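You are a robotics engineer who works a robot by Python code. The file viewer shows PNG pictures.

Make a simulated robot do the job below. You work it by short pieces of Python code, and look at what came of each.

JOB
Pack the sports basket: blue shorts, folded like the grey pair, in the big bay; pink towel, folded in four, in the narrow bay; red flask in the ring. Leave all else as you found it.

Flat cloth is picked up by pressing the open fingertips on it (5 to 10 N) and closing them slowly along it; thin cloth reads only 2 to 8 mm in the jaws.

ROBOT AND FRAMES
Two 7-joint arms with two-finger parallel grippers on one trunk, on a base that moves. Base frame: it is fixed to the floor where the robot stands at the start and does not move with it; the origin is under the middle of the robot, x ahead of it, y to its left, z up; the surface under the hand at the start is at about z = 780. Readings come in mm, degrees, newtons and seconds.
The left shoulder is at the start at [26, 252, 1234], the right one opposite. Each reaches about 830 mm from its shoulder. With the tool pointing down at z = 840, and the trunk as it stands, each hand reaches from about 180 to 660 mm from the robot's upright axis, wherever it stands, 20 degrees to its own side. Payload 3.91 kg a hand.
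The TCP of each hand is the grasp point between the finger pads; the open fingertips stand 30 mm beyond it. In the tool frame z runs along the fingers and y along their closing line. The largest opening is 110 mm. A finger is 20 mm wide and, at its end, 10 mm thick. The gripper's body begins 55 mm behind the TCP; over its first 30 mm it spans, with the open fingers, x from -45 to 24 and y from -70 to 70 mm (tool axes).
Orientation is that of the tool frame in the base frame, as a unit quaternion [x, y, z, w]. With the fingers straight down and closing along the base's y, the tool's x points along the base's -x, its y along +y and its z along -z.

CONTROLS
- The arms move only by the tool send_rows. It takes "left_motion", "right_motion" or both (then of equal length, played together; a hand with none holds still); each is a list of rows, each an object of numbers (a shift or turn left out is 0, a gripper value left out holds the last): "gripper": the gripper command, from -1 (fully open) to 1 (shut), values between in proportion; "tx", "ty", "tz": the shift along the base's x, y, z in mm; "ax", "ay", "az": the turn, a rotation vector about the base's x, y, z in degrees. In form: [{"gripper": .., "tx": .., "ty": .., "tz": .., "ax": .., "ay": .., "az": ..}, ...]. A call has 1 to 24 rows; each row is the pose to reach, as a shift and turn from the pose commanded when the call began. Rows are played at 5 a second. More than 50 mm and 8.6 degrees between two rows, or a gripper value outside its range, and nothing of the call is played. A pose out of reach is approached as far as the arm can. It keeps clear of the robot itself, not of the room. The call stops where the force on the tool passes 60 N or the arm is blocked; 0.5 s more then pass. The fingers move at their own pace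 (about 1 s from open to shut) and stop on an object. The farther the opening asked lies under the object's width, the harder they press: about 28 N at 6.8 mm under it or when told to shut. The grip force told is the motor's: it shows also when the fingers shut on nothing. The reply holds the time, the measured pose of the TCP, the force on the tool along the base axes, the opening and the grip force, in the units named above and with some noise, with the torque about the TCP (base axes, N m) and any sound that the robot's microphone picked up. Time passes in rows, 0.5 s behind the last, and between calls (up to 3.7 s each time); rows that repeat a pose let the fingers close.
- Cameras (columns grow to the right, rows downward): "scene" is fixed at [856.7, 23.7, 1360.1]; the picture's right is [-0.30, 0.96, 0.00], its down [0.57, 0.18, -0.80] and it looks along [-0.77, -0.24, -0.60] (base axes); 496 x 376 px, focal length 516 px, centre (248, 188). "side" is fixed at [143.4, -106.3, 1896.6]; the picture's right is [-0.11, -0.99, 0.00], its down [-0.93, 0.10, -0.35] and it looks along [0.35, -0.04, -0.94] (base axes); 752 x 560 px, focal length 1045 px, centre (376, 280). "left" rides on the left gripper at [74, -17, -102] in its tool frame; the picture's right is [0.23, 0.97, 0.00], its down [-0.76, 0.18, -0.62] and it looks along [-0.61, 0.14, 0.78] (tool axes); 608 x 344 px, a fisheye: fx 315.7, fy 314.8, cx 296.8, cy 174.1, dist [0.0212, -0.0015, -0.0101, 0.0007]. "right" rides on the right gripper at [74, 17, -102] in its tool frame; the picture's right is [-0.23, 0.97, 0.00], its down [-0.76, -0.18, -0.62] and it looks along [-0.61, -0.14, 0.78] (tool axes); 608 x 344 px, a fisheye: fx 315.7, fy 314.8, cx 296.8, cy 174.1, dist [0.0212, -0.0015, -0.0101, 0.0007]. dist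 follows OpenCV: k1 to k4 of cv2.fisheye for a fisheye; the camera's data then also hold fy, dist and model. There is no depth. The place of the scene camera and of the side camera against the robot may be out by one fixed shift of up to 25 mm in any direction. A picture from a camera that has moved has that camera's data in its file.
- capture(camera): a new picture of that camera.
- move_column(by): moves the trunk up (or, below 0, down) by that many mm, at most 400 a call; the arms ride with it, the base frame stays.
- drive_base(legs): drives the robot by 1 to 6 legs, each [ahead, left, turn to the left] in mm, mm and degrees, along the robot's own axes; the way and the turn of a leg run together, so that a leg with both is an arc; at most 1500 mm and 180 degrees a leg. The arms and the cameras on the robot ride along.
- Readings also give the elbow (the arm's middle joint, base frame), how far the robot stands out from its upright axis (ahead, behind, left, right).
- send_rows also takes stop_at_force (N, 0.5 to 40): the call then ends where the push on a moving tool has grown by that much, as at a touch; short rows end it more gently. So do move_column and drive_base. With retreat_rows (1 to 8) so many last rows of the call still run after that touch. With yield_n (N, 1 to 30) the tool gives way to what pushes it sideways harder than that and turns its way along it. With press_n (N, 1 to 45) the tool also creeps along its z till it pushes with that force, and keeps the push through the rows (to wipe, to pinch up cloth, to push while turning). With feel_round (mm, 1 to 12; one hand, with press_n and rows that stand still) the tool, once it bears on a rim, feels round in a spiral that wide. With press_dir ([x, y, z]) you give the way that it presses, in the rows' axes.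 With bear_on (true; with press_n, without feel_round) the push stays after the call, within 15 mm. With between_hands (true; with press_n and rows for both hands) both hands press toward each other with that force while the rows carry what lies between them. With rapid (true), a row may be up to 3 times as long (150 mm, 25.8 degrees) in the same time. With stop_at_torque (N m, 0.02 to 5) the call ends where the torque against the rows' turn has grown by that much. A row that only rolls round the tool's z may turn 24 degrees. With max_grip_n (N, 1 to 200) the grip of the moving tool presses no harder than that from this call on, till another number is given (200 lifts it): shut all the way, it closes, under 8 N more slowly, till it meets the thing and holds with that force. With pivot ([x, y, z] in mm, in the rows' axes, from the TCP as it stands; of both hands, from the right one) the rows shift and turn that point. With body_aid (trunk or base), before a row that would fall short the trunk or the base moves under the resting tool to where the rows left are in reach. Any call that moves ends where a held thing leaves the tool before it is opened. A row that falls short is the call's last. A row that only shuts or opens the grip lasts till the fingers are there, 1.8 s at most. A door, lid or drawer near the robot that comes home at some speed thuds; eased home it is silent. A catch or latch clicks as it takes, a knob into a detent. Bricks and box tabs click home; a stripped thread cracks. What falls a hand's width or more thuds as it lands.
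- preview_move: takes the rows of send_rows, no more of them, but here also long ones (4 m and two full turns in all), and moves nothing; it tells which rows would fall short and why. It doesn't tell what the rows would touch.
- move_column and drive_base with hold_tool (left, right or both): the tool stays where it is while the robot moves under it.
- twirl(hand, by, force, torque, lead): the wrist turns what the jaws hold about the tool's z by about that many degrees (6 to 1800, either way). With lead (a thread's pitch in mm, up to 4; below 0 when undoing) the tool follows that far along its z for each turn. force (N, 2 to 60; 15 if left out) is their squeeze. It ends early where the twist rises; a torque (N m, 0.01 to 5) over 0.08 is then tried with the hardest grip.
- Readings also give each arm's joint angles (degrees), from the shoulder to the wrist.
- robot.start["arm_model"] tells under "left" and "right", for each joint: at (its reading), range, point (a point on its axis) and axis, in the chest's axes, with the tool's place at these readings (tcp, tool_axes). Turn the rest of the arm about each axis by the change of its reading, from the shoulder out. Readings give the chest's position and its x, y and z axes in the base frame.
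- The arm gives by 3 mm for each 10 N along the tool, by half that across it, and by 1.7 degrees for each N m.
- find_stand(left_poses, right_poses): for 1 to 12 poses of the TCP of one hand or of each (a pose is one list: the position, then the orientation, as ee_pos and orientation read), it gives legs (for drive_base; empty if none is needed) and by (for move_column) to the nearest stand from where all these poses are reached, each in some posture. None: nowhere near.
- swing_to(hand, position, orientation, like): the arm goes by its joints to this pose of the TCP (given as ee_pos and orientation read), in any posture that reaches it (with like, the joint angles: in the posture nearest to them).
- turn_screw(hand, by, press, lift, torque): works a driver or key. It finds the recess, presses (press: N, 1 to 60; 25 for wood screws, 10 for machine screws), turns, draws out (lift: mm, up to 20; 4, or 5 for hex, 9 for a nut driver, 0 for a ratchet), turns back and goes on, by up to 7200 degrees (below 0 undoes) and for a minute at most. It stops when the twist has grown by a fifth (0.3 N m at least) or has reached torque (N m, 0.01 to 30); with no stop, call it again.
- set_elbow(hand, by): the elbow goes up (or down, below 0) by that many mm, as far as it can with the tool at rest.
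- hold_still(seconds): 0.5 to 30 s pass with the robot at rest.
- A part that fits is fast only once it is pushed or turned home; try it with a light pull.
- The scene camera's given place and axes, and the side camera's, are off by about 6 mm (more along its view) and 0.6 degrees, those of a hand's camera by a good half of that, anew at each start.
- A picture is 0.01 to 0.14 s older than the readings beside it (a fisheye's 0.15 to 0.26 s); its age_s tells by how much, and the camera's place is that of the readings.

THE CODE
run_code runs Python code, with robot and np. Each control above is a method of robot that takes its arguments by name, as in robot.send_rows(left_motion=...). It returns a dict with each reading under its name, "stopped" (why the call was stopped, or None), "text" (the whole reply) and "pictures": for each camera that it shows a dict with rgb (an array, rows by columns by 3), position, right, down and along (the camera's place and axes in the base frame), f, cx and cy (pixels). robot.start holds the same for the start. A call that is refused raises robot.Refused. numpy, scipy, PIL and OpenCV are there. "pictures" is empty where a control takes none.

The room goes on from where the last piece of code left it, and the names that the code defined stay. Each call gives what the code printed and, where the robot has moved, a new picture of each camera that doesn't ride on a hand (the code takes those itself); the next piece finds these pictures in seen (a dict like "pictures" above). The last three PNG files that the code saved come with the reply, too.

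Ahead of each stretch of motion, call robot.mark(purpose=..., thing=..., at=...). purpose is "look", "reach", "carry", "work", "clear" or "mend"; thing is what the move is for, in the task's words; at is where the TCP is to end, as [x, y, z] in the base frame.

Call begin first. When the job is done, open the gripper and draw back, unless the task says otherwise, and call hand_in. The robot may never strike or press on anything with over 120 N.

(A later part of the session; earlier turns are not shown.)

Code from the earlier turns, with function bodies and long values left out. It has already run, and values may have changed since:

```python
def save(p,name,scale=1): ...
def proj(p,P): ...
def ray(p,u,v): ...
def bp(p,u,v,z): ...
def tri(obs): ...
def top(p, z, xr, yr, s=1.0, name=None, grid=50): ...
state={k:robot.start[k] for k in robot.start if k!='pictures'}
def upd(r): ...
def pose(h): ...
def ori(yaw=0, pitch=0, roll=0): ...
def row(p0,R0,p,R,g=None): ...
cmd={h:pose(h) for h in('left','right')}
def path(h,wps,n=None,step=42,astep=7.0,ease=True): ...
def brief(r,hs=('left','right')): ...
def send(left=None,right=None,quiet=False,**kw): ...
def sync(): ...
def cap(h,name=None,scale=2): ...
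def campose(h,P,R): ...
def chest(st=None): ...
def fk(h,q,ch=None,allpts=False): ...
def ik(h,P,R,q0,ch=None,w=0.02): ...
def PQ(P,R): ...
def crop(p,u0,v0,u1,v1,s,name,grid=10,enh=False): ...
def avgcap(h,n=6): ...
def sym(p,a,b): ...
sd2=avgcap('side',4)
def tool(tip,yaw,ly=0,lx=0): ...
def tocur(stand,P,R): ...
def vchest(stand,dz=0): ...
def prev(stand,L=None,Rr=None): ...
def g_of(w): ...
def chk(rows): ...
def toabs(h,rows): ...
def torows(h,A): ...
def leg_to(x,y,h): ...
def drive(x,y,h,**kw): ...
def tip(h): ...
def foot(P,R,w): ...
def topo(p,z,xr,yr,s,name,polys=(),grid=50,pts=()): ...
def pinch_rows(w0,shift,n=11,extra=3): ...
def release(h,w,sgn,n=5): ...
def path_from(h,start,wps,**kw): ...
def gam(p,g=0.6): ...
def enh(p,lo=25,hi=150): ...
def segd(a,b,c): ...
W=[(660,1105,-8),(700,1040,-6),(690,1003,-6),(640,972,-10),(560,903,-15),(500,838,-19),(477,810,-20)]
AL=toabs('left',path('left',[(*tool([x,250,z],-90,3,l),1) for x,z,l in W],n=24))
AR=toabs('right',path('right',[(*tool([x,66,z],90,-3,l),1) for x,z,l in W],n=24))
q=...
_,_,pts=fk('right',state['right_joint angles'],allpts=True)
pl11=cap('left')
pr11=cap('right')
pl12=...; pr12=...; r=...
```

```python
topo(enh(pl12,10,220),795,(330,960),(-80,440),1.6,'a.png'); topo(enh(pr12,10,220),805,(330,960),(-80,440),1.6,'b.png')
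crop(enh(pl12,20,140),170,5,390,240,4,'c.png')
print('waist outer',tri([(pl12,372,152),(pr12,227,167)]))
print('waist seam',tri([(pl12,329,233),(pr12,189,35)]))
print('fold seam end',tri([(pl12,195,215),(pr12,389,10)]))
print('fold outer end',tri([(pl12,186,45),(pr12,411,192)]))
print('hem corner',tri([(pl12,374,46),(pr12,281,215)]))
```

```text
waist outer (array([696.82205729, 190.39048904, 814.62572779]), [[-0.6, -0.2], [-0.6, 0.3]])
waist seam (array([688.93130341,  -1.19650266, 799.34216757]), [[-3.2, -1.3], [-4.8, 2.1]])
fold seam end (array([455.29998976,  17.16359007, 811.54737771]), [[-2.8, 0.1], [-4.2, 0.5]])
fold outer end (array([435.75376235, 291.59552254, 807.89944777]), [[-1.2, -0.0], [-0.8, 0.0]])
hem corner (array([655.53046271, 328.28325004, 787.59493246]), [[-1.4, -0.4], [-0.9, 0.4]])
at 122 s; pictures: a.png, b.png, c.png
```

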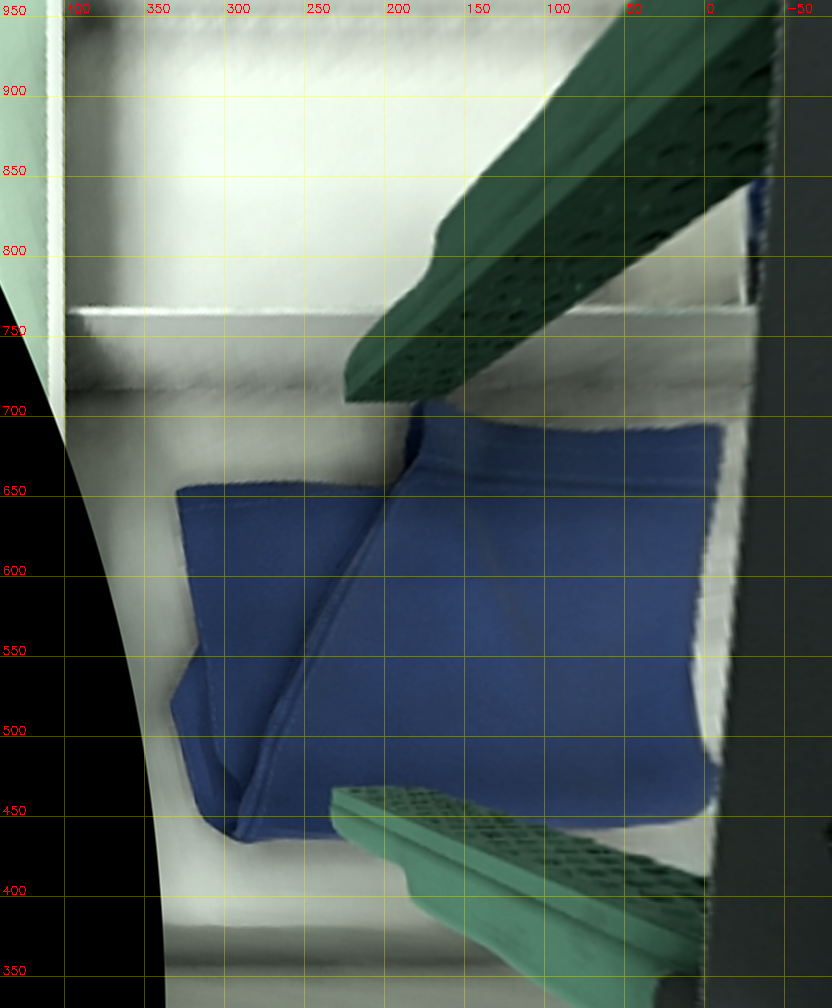

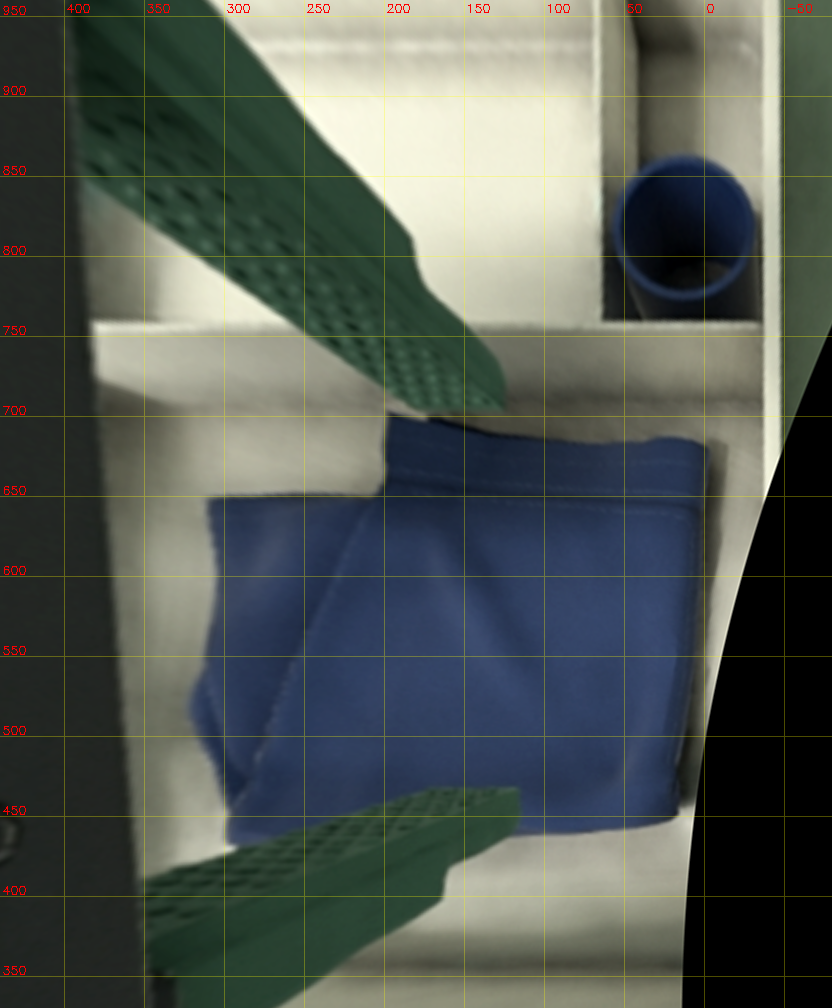

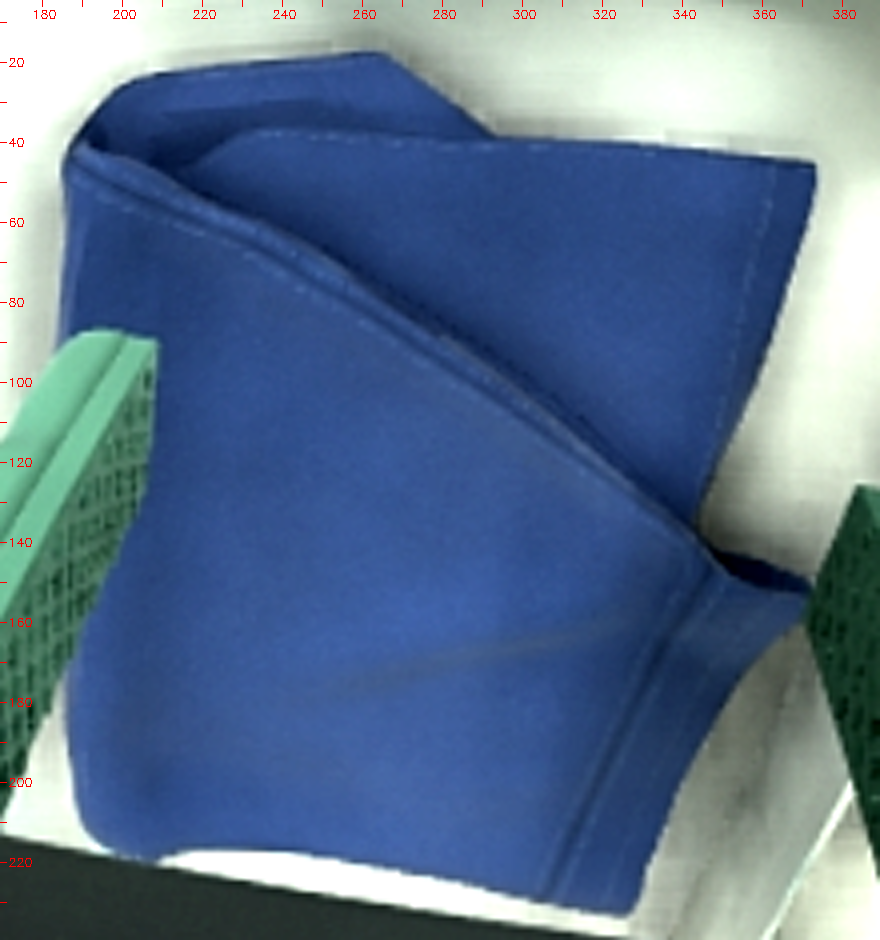

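```python
robot.mark(purpose='mend',thing='blue shorts',at=[485,300,900])
rl=path('left',[(*tool([495,315,865],-90,6),g_of(58))],n=6); rr=path('right',[(*tool([498,55,865],90,-3),g_of(58))],n=6)
pv=robot.preview_move(left_motion=rl,right_motion=rr)['text']; print(pv,chk(rl),chk(rr))
if 'every row' in pv:
    r=send(left=rl,right=rr)
    pl13=avgcap('left',6); pr13=avgcap('right',3)
    save(enh(pl13,15,150),'a.png',2); topo(enh(pl13,15,150),795,(400,720),(150,400),3,'b.png'); save(enh(pr13,10,200),'c.png',2)
```

```text
every row is in reach (6, np.float64(38.0), np.float64(1.6)) (6, np.float64(38.4), np.float64(1.1))
t 123.5 stopped: None
  left [495.5, 319.1, 894.8] [0.706, 0.706, -0.039, 0.038] F [0.2, -0.2, 0.1] w 58.5 gf 0.0 J [77.1, 45.1, -87.4, 120.7, 67.0, -79.6, -14.3] elb [395.0, 629.0, 1120.0]
  right [497.8, 54.5, 895.2] [-0.706, 0.707, 0.019, 0.02] F [0.2, 0.6, 0.1] w 58.1 gf 0.2 J [79.4, 35.1, -89.8, 117.0, 66.4, -83.7, -7.2] elb [431.9, -256.2, 1114.1]
   ["left joints allow a turn about the tool's z of: [160.0, -210.0]", "right joints allow a turn about the tool's z of: [200.0, -170.0]"] [142.2, 159.8, 0.1] [147.8, 161.8, 1238.0]
at 123 s; pictures: scene, side, a.png, b.png, c.png
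```

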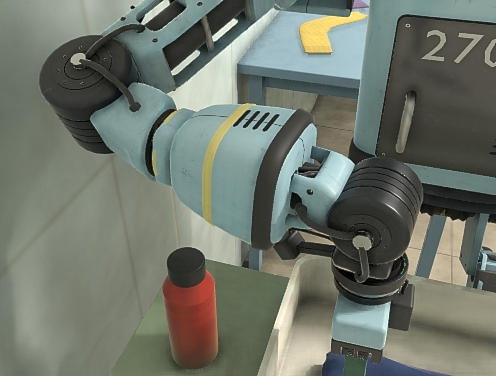

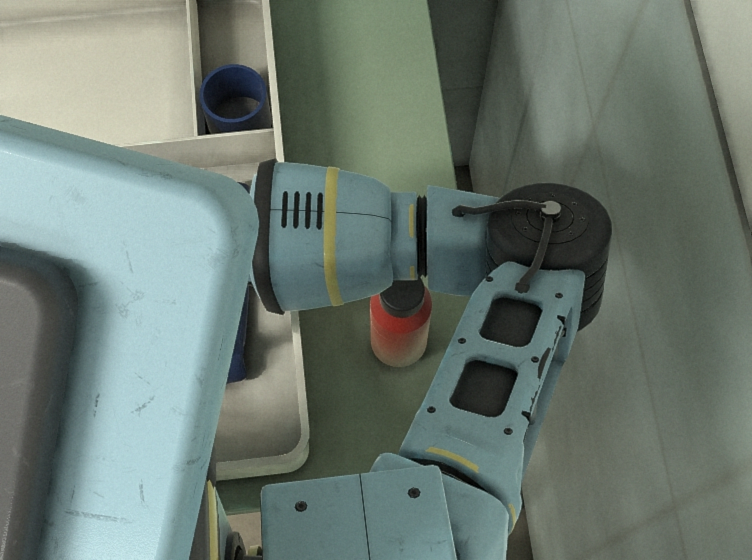

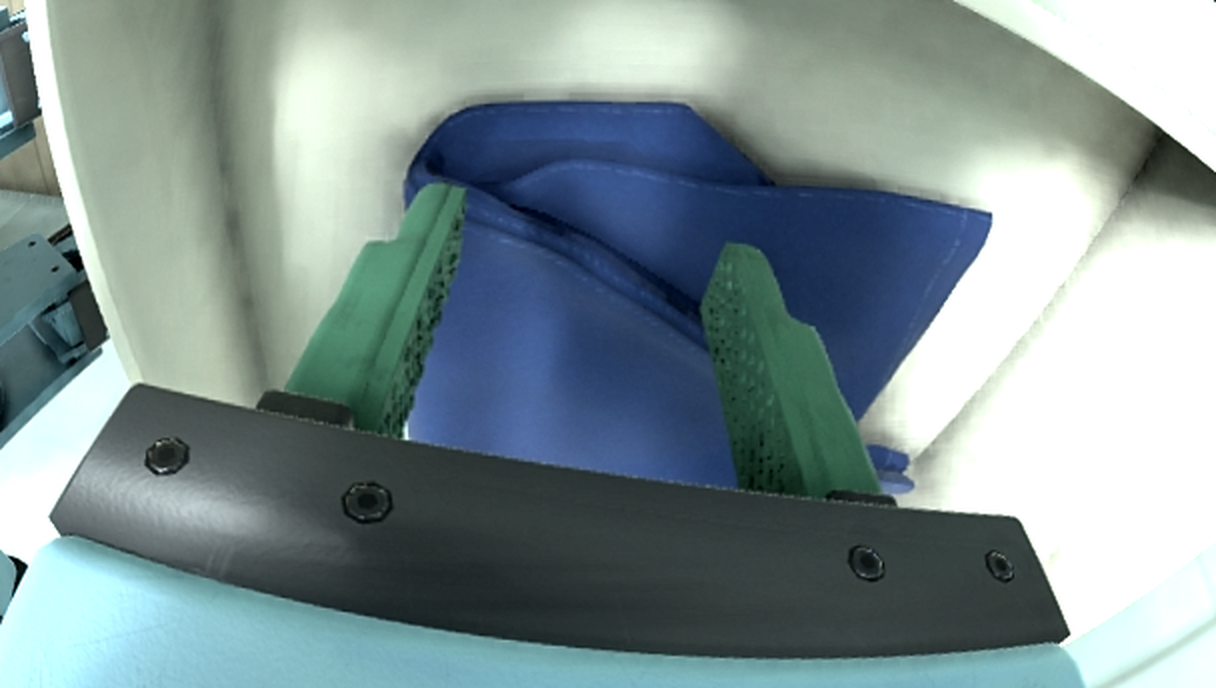

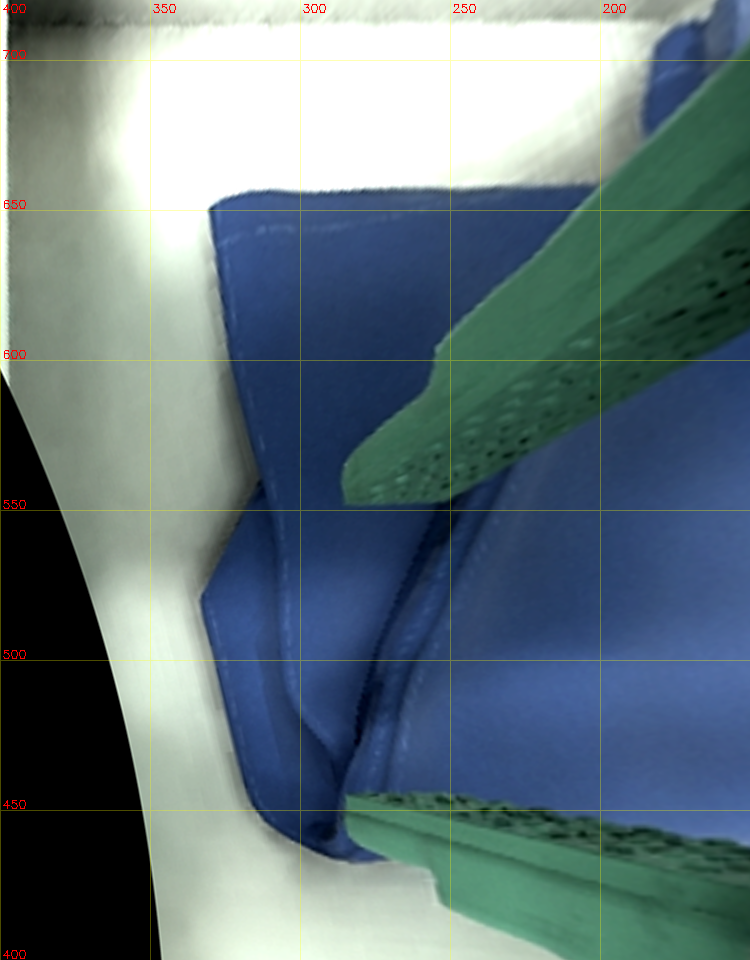

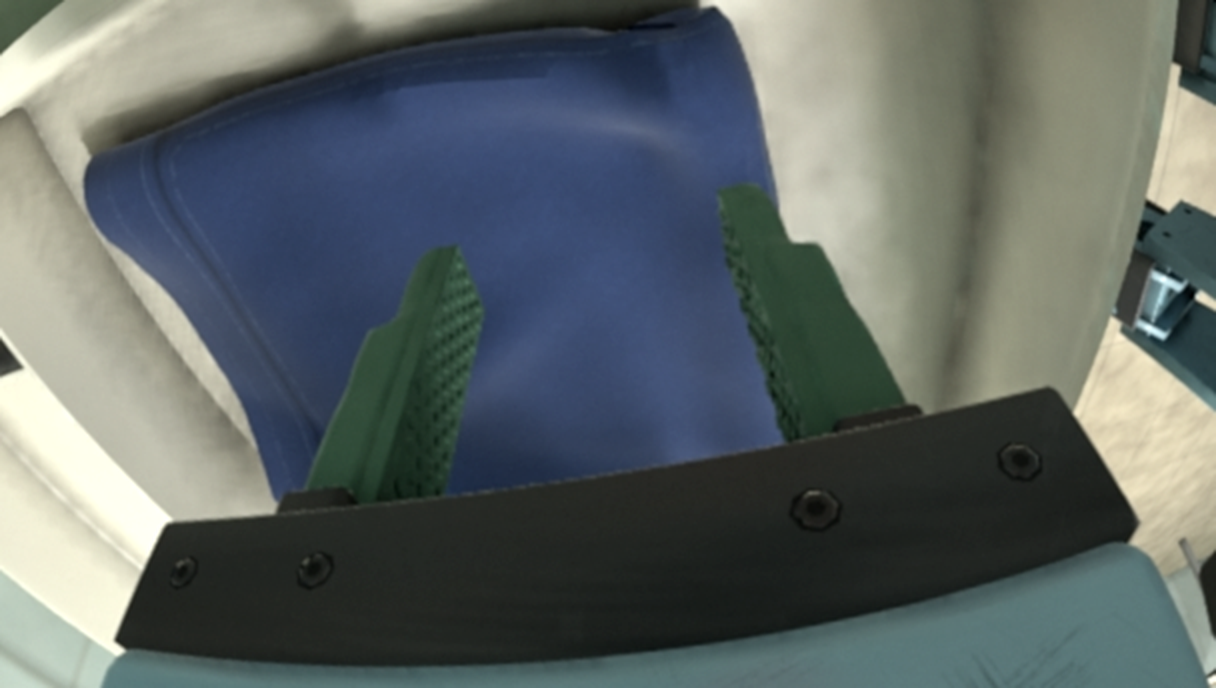

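```python
robot.mark(purpose='mend',thing='blue shorts',at=[482,260,826])
rl=path('left',[(*tool([483,262,835],-90,3),None),(*tool([482,258,812],-90,2),None)],n=5); rr=path('right',[(*tool([494,58,812],90,-2),None)],n=5)
r=send(left=rl,right=rr)
dn=[dict(tz=-4)]+[dict(tz=-7)]*7
cl=[dict(tz=-7,gripper=g_of(58*(1-i/10))) for i in range(1,11)]+[dict(tz=-7,gripper=1)]*2
r=send(left=dn+cl,right=dn+cl,press_n=8,press_dir=[0,0,-1]); print(tip('left'),tip('right'))
save(enh(cap('left'),10,190),'a.png',2); save(enh(cap('right'),10,190),'b.png',2)
```

```text
t 125.0 stopped: None
  left [482.1, 260.2, 841.7] [0.707, 0.707, -0.013, 0.014] F [0.0, -0.2, 0.1] w 58.5 gf 0.0 J [73.8, 32.1, -93.0, 113.5, 59.0, -81.1, -6.3] elb [422.8, 566.0, 1083.1]
  right [493.5, 57.8, 841.7] [-0.706, 0.708, 0.012, 0.015] F [-0.1, 0.3, 0.2] w 58.5 gf 0.1 J [75.6, 32.9, -94.3, 112.2, 60.5, -79.3, -7.3] elb [427.8, -245.1, 1091.8]
   ["left joints allow a turn about the tool's z of: [180.0, -210.0]", "right joints allow a turn about the tool's z of: [220.0, -180.0]"] [142.2, 159.8, 0.1] [147.8, 161.8, 1237.9]
t 134.6 stopped: None
  left [481.6, 258.9, 824.1] [0.707, 0.707, -0.016, 0.016] F [-1.3, -0.8, 9.1] w 5.2 gf 6.2 J [72.0, 31.6, -93.5, 111.2, 57.5, -79.2, -7.3] elb [419.1, 563.0, 1074.3]
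  right [493.1, 58.9, 827.4] [-0.706, 0.708, 0.015, 0.012] F [-1.0, 1.5, 8.0] w 8.9 gf 28.3 J [74.2, 32.2, -94.6, 110.0, 59.7, -78.1, -8.3] elb [426.0, -242.1, 1084.0]
   ["left joints allow a turn about the tool's z of: [190.0, -240.0]", "right joints allow a turn about the tool's z of: [240.0, -180.0]"] [142.2, 159.8, 0.1] [146.9, 161.8, 1238.3]
[481.6        257.542845   794.13071355] [492.97436867  60.04544096 797.42213847]
at 136 s; pictures: scene, side, a.png, b.png
```

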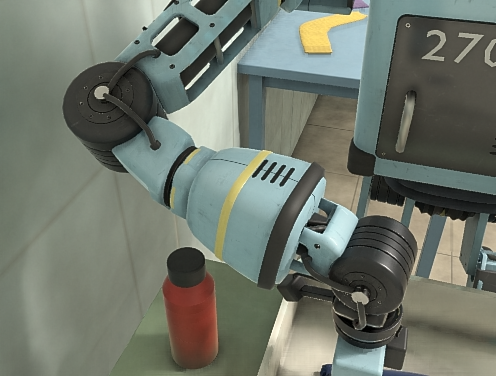

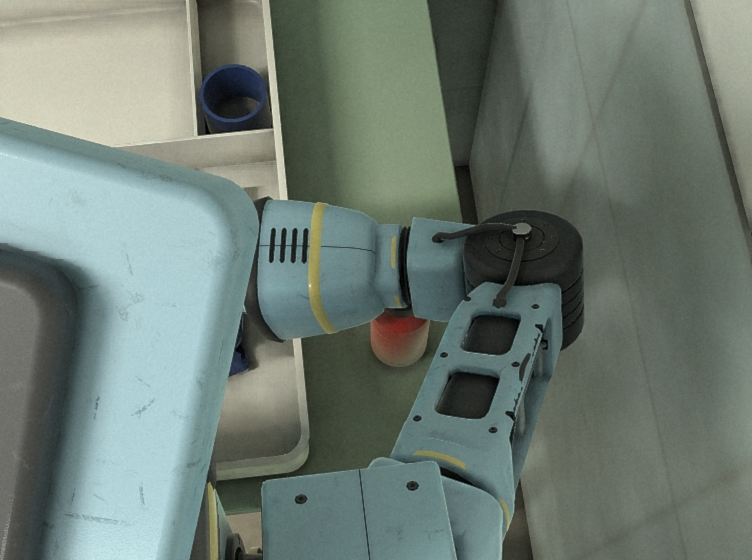

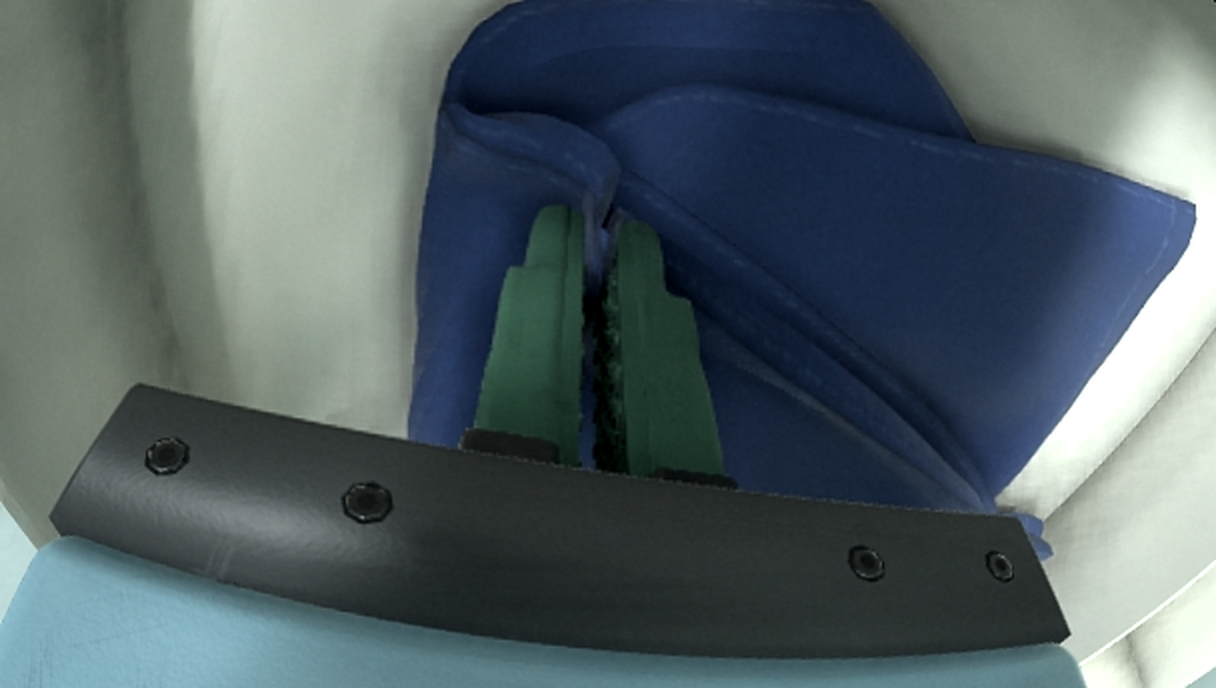

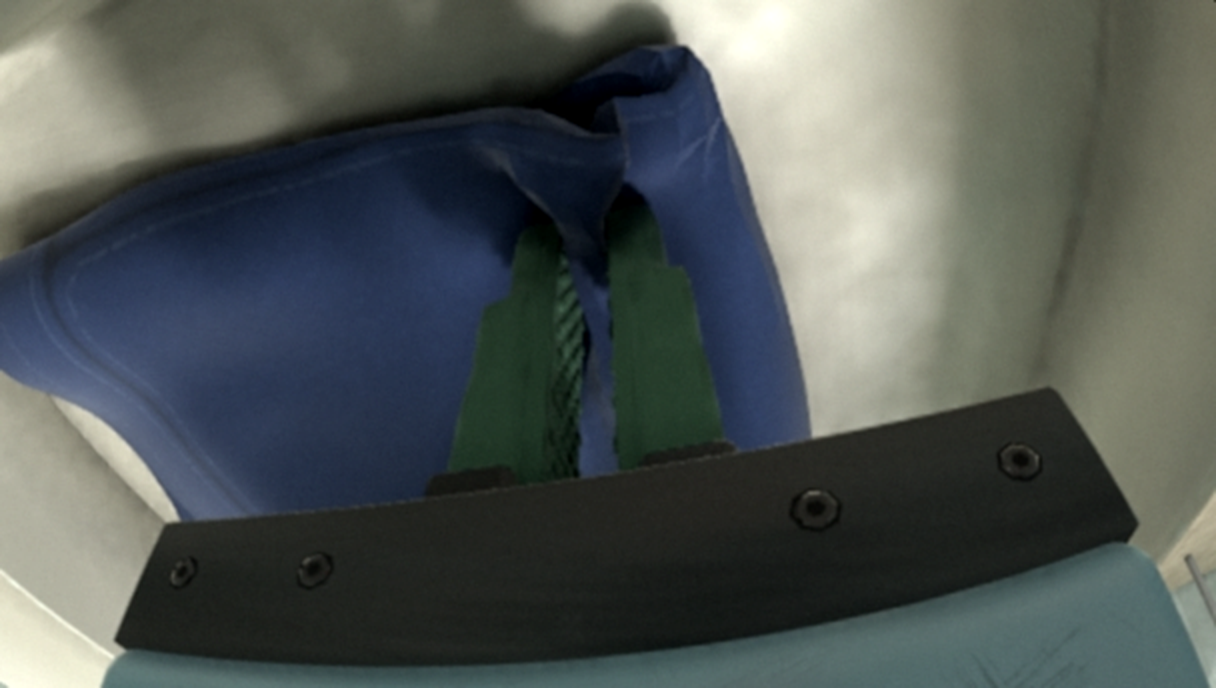

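```python
robot.mark(purpose='mend',thing='blue shorts',at=[458,258,860])
op=[dict(gripper=g_of(w)) for w in(16,22,28,34,40,46,52,58,63,63)]
r=send(left=op,right=op,press_n=4,press_dir=[0,0,-1],quiet=True)
rl=path('left',[(*tool([481,258,825],-90,2),None),(*tool([460,258,840],-90,2,-5),g_of(70))],n=4)
rr=path('right',[(*tool([493,60,828],90,-2),None),(*tool([470,60,840],90,-2,-5),g_of(70))],n=4)
r=send(left=rl,right=rr)
pl13=avgcap('left',3); pr13=avgcap('right',3)
topo(enh(pl13,15,170),803,(380,700),(150,360),3,'a.png',foot(*pose('left'),70)); topo(enh(pr13,15,170),805,(380,700),(-30,180),3,'b.png',foot(*pose('right'),70))
```

```text
t 142.5 stopped: None
  left [457.2, 259.6, 869.1] [0.704, 0.709, 0.019, 0.043] F [0.0, -0.4, -0.3] w 69.9 gf 0.2 J [74.0, 33.4, -92.9, 123.4, 53.4, -86.0, 1.7] elb [421.1, 573.0, 1085.1]
  right [467.3, 58.7, 868.5] [-0.705, 0.707, -0.019, 0.044] F [0.3, 0.5, 0.4] w 69.9 gf 0.0 J [75.8, 34.5, -94.2, 122.4, 54.5, -83.9, 0.6] elb [425.1, -253.0, 1094.1]
   ["left joints allow a turn about the tool's z of: [200.0, -200.0]", "right joints allow a turn about the tool's z of: [210.0, -200.0]"] [142.2, 159.8, 0.1] [148.0, 161.7, 1238.0]
at 143 s; pictures: scene, side, a.png, b.png
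```

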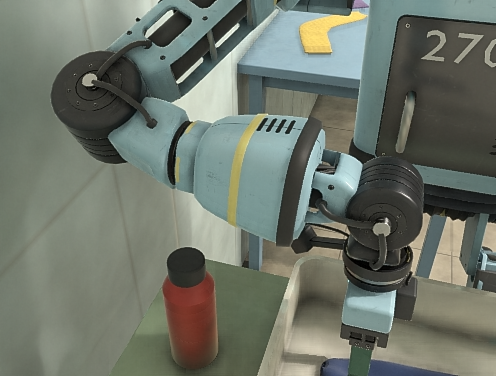

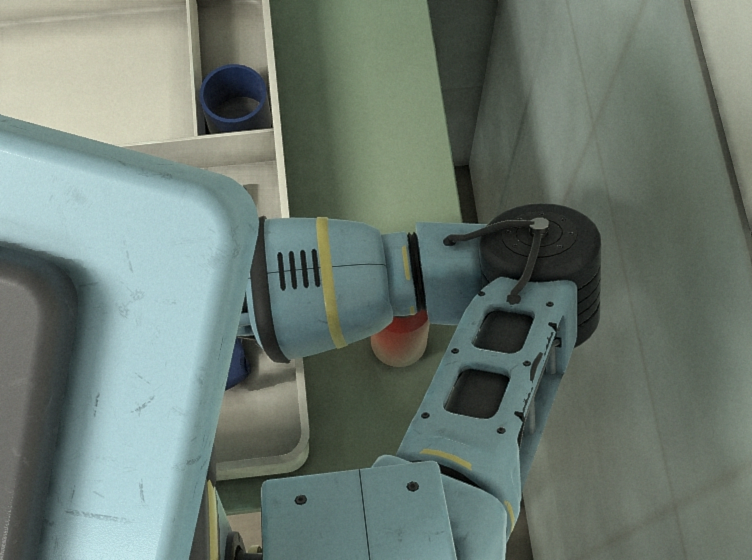

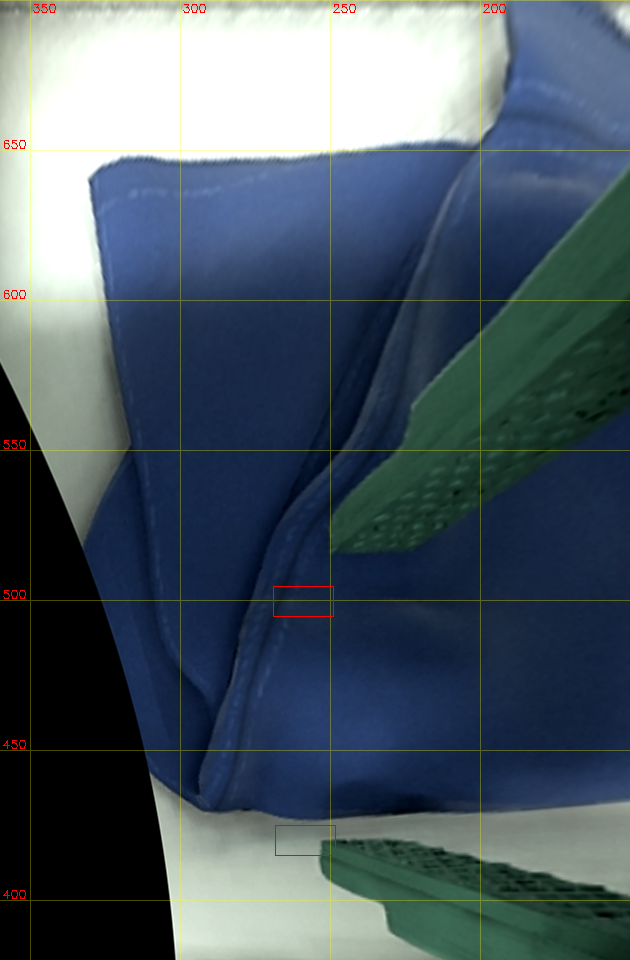

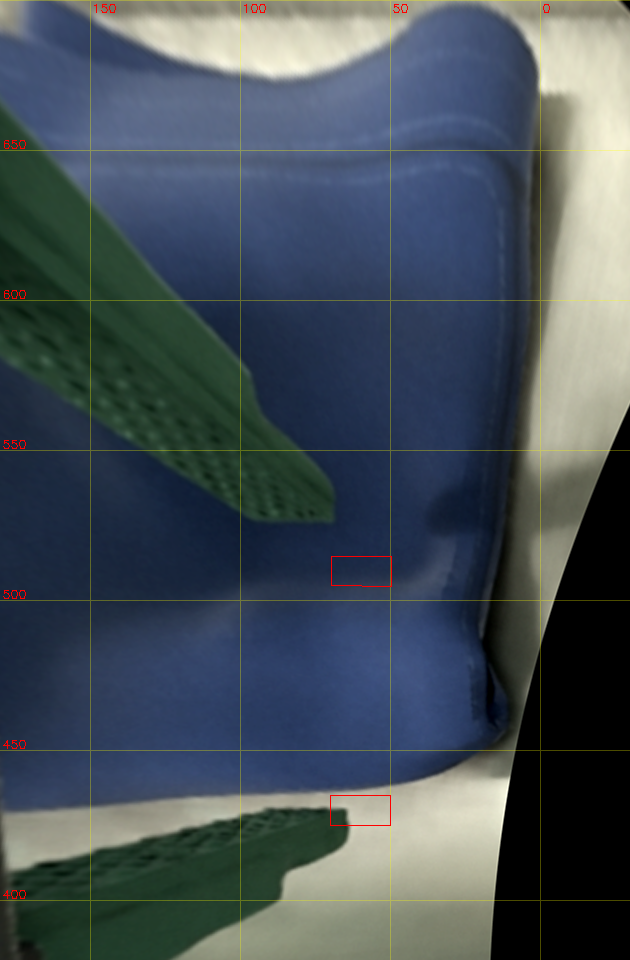

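```python
def edge_close(h,yaw,ly,w0,th0,th1,wend,n,dz0=-6,ndown=7):
    p0,R0=cmd[h]; t0=p0+30*R0.apply([0,0,1])
    F=t0+w0/2*np.array([np.cos(np.radians(th0)),0,np.sin(np.radians(th0))])+[0,0,dz0]
    A=[(p0+[0,0,dz0*min(1,(i+1)/2)],R0,g_of(w0)) for i in range(ndown)]
    for i in range(1,n+1):
        w=w0*(1-i/n); we=max(w,wend); f=(w0-we)/(w0-wend); th=th0+(th1-th0)*f**1.6
        c=np.array([np.cos(np.radians(th)),0,np.sin(np.radians(th))])
        A.append((*tool(F-we/2*c,yaw,ly,-th),g_of(w)))
    return torows(h,A+[A[-1]]*2)
robot.mark(purpose='mend',thing='blue shorts',at=[470,258,822])
rl=path('left',[(*tool([452,257,825],-90,2,-5),None),(*tool([451,256,806],-90,2,-5),None)],n=4); rr=path('right',[(*tool([461,62,825],90,-2,-5),None),(*tool([460,62,808],90,-2,-5),None)],n=4)
r=send(left=rl,right=rr)
rl=edge_close('left',-90,2,70,5,13,16,13); rr=edge_close('right',90,-2,70,5,13,16,13)
r=send(left=rl,right=rr,press_n=6,press_dir=[0,0,-1]); print(tip('left'),tip('right'))
save(enh(cap('left'),10,190),'a.png',2); save(enh(cap('right'),10,190),'b.png',2)
```

```text
t 143.8 stopped: None
  left [448.8, 257.8, 835.0] [0.704, 0.709, 0.018, 0.043] F [-0.1, -0.1, 0.0] w 69.9 gf 0.1 J [70.4, 32.7, -95.3, 120.6, 48.7, -83.2, 1.6] elb [412.0, 569.0, 1068.0]
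  right [457.5, 60.6, 836.3] [-0.706, 0.707, -0.019, 0.043] F [0.1, 0.3, 0.6] w 69.9 gf 0.0 J [72.4, 33.7, -96.4, 120.1, 50.1, -81.5, 0.9] elb [417.1, -248.9, 1076.9]
   ["left joints allow a turn about the tool's z of: [210.0, -230.0]", "right joints allow a turn about the tool's z of: [230.0, -200.0]"] [142.2, 159.8, 0.1] [147.8, 161.7, 1238.1]
t 149.2 stopped: None
  left [470.5, 256.8, 825.8] [0.702, 0.702, 0.068, 0.097] F [-0.8, -1.4, 7.5] w 10.4 gf 28.0 J [69.4, 32.5, -96.8, 119.7, 38.5, -81.8, 2.8] elb [409.1, 568.0, 1062.9]
  right [479.4, 61.6, 826.7] [0.704, -0.701, 0.067, -0.094] F [-1.8, 2.0, 6.5] w 14.1 gf 16.7 J [71.3, 33.4, -97.8, 118.9, 40.2, -80.0, 2.1] elb [414.1, -248.1, 1072.0]
   ["left joints allow a turn about the tool's z of: [210.0, -230.0]", "right joints allow a turn about the tool's z of: [230.0, -210.0]"] [142.2, 159.8, 0.1] [147.1, 161.9, 1237.9]
[477.45229587 255.57808133 796.64228238] [486.18140076  62.75214597 797.49922666]
at 151 s; pictures: scene, side, a.png, b.png
```

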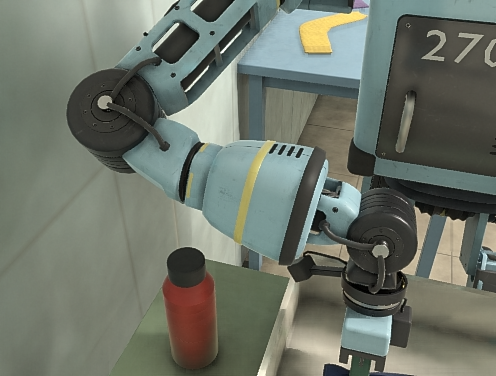

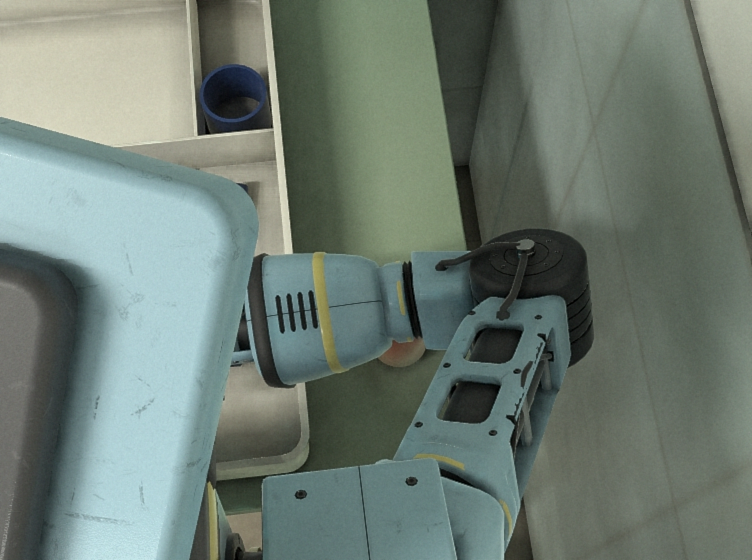

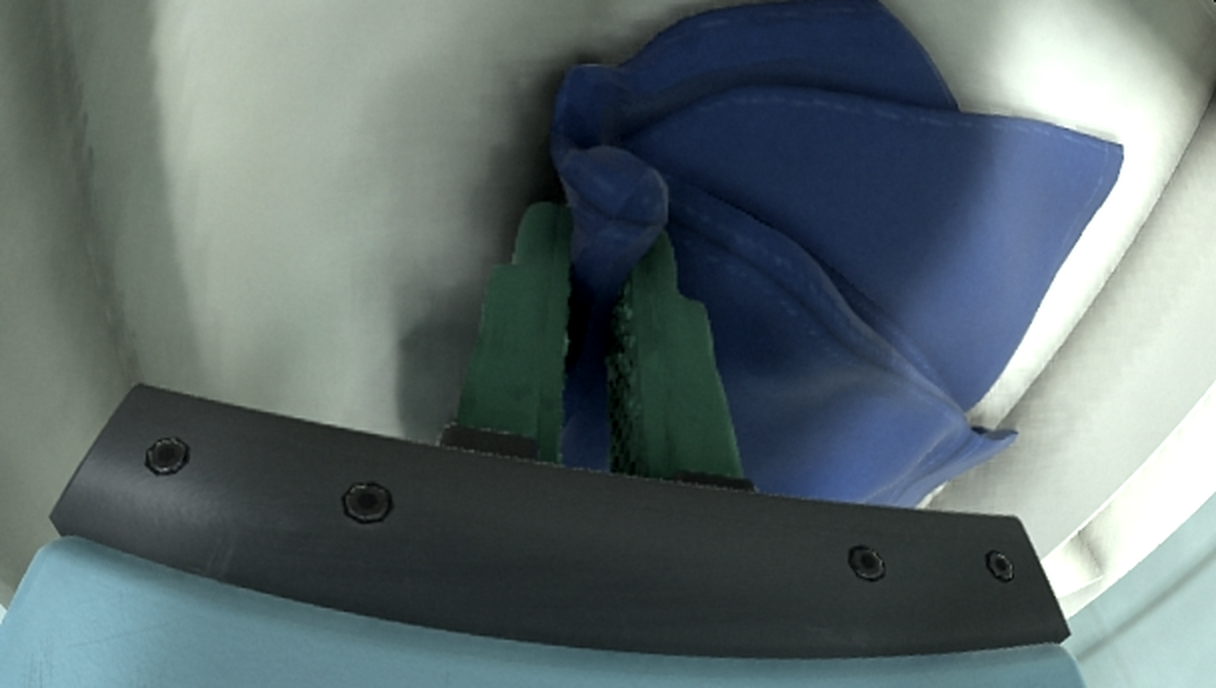

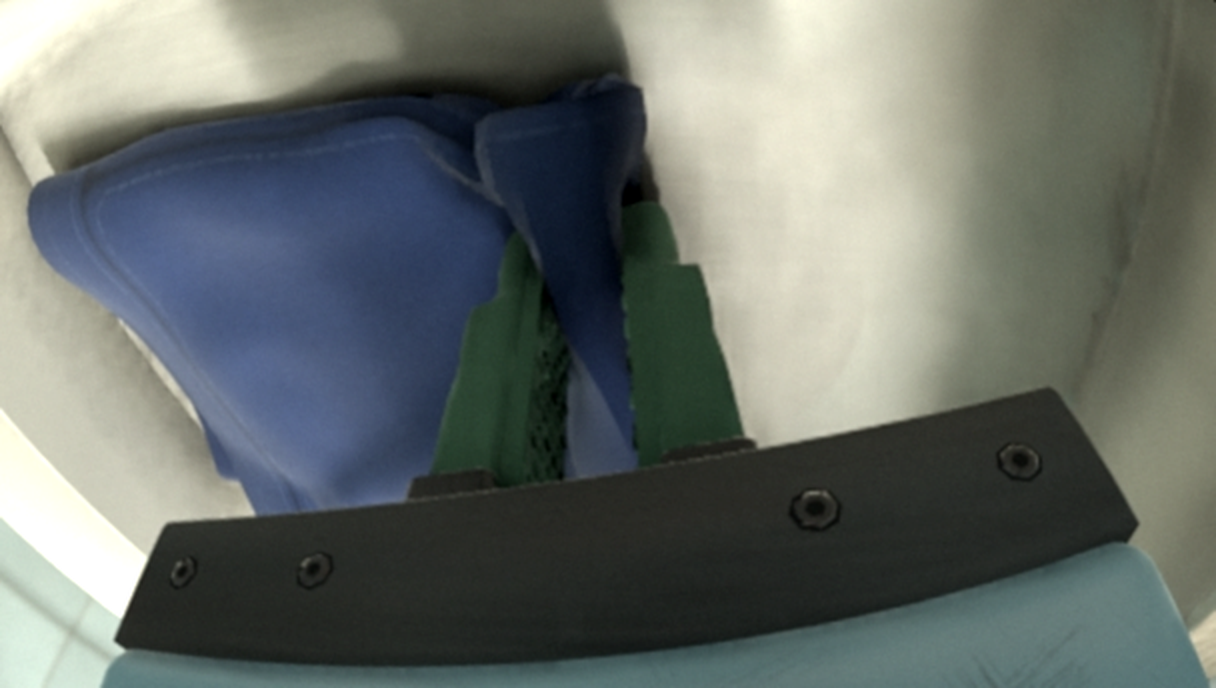

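```python
def both(W,n,g=1,base=None):
    (xl,yl),(xr,yr)=base
    AL=toabs('left',path('left',[(*tool([xl+dx,yl+dy,z],-90,2,l),g) for dx,dy,z,l in W],n=n))
    AR=toabs('right',path('right',[(*tool([xr+dx,yr+dy,z],90,-2,l),g) for dx,dy,z,l in W],n=n))
    return AL,AR
base=((477.5,255.5),(484,62.5))
AL,AR=both([(8,0,830,-15),(70,8,920,-20),(150,22,1005,-22),(195,30,1035,-22)],16,base=base)
rl=torows('left',AL); rr=torows('right',AR)
pv=robot.preview_move(left_motion=rl,right_motion=rr)['text']; print(pv,chk(rl),chk(rr))
if 'every row' in pv:
    robot.mark(purpose='mend',thing='blue shorts',at=AL[-1][0].tolist())
    r=send(left=rl,right=rr)
    pl14=avgcap('left',3); pr14=avgcap('right',3)
    save(enh(pl14,10,200),'a.png',2); save(enh(pr14,10,200),'b.png',2)
```

```text
every row is in reach (16, np.float64(22.3), np.float64(1.0)) (16, np.float64(22.5), np.float64(1.2))
t 159.2 stopped: None
  left [662.6, 286.8, 1059.9] [0.695, 0.695, 0.122, 0.141] F [0.0, -1.0, -1.2] w 9.2 gf 25.9 J [94.7, 32.3, -77.9, 103.6, 64.6, -89.6, -21.5] elb [460.1, 567.0, 1193.0]
  right [668.4, 91.0, 1060.4] [0.694, -0.694, 0.125, -0.143] F [-0.2, 0.9, -0.6] w 9.2 gf 27.9 J [96.1, 23.9, -79.5, 98.2, 63.5, -90.2, -18.1] elb [482.0, -197.0, 1196.0]
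   ["left joints allow a turn about the tool's z of: [150.0, -210.0]", "right joints allow a turn about the tool's z of: [210.0, -160.0]"] [142.2, 159.8, 0.1] [147.9, 161.7, 1238.2]
at 160 s; pictures: scene, side, a.png, b.png
```

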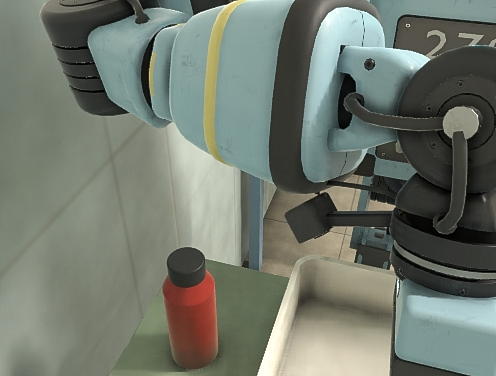

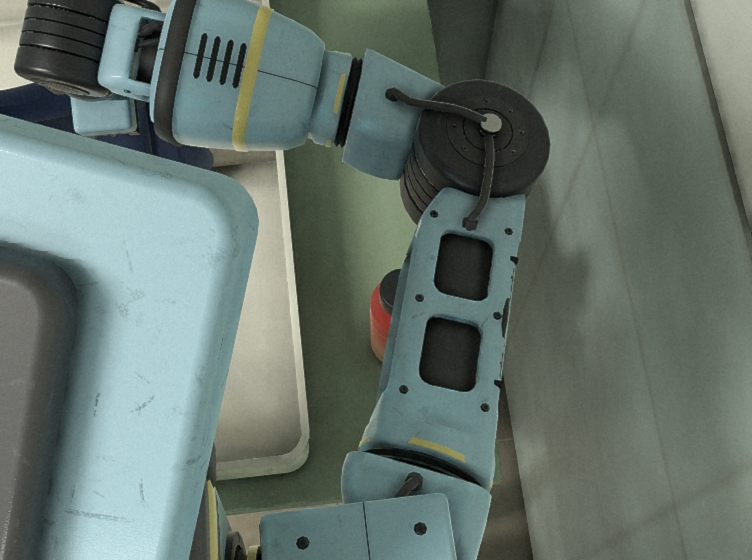

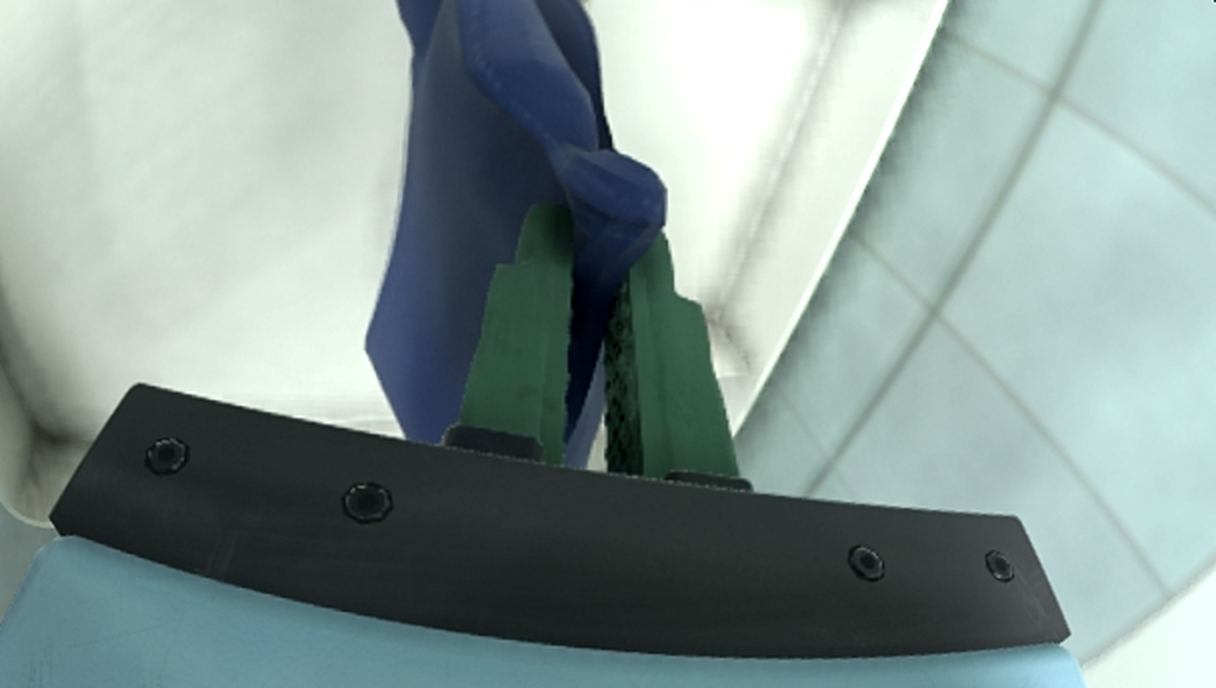

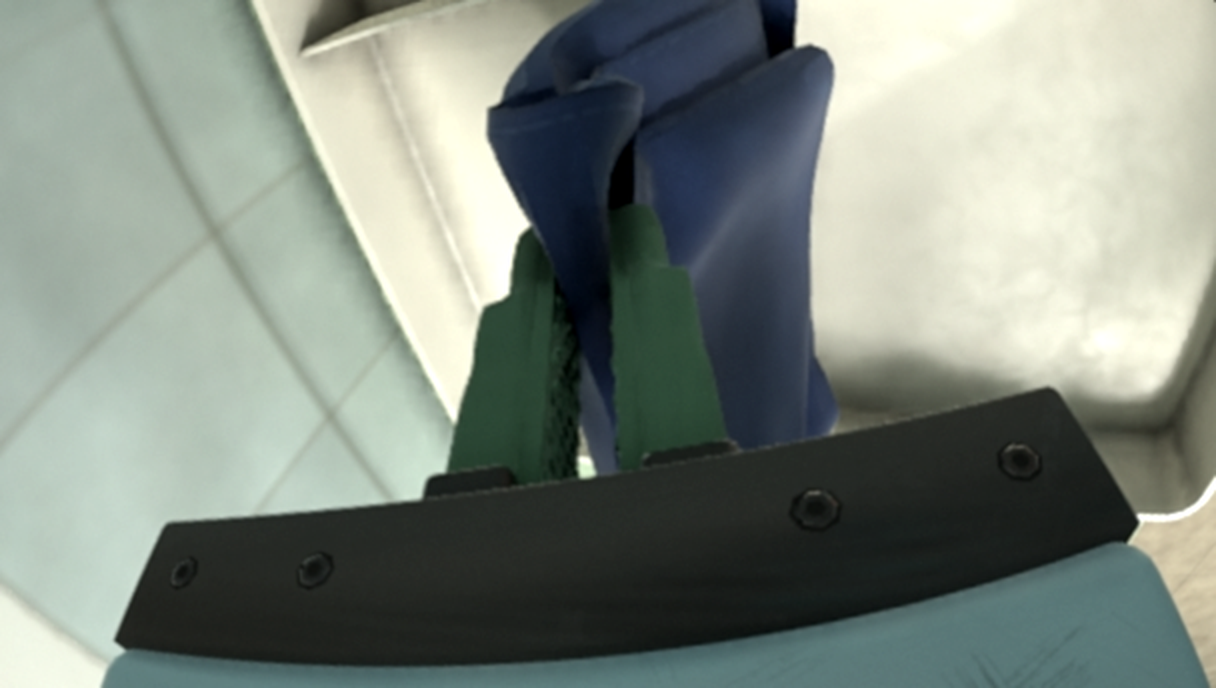

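```python
print(tip('left'),tip('right'))
print('inner hem corner of outer leg',tri([(pl14,183,174),(pr14,408,23)]))
def bpy(p,u,v,y):
    d=ray(p,u,v); o=np.asarray(p['position'],float); return o+d*(y-o[1])/d[1]
for y in(340,360,380): print('outer corner',np.round(bpy(pr14,418,207,y)))
for z in (850,870,890): print(z,np.round(bp(pl14,200,0,z)),np.round(bp(pl14,207,26,z)),np.round(bp(pl14,201,110,z)))
```

```text
[ 673.55816909  286.0083452  1031.98420138] [ 679.5668231    91.75001051 1032.56585647]
inner hem corner of outer leg (array([639.32949289,  95.48321941, 847.37435048]), [[0.6, -0.0], [0.7, -0.0]])
outer corner [633. 340. 850.]
outer corner [634. 360. 832.]
outer corner [635. 380. 813.]
850 [644. 306. 850.] [654. 282. 850.] [656. 189. 850.]
870 [642. 310. 870.] [651. 287. 870.] [653. 201. 870.]
890 [640. 314. 890.] [648. 293. 890.] [650. 212. 890.]
at 160 s; pictures: none, as the robot has not moved
```

```python
AL,AR=both([(212,30,992,-24),(196,28,971,-25),(120,15,955,-25)],10,base=base)
robot.mark(purpose='mend',thing='blue shorts',at=[462,244,836])
r=send(left=torows('left',AL),right=torows('right',AR))
pl14=avgcap('left',3); pr14=avgcap('right',3)
save(enh(pl14,10,200),'a.png',2); save(enh(pr14,10,200),'b.png',2)
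```

```text
t 162.7 stopped: None
  left [586.3, 272.5, 979.8] [0.692, 0.691, 0.139, 0.159] F [0.2, -1.7, -0.9] w 9.2 gf 26.4 J [85.6, 34.7, -84.3, 119.3, 50.5, -88.4, -7.0] elb [443.0, 580.1, 1144.2]
  right [592.2, 75.4, 979.4] [0.692, -0.689, 0.141, -0.162] F [0.4, 1.2, 0.1] w 9.2 gf 28.1 J [87.0, 30.8, -85.9, 116.6, 50.4, -88.3, -5.3] elb [457.0, -234.0, 1147.2]
   ["left joints allow a turn about the tool's z of: [200.0, -220.0]", "right joints allow a turn about the tool's z of: [220.0, -200.0]"] [142.2, 159.8, 0.1] [148.3, 161.8, 1237.8]
at 163 s; pictures: scene, side, a.png, b.png
```

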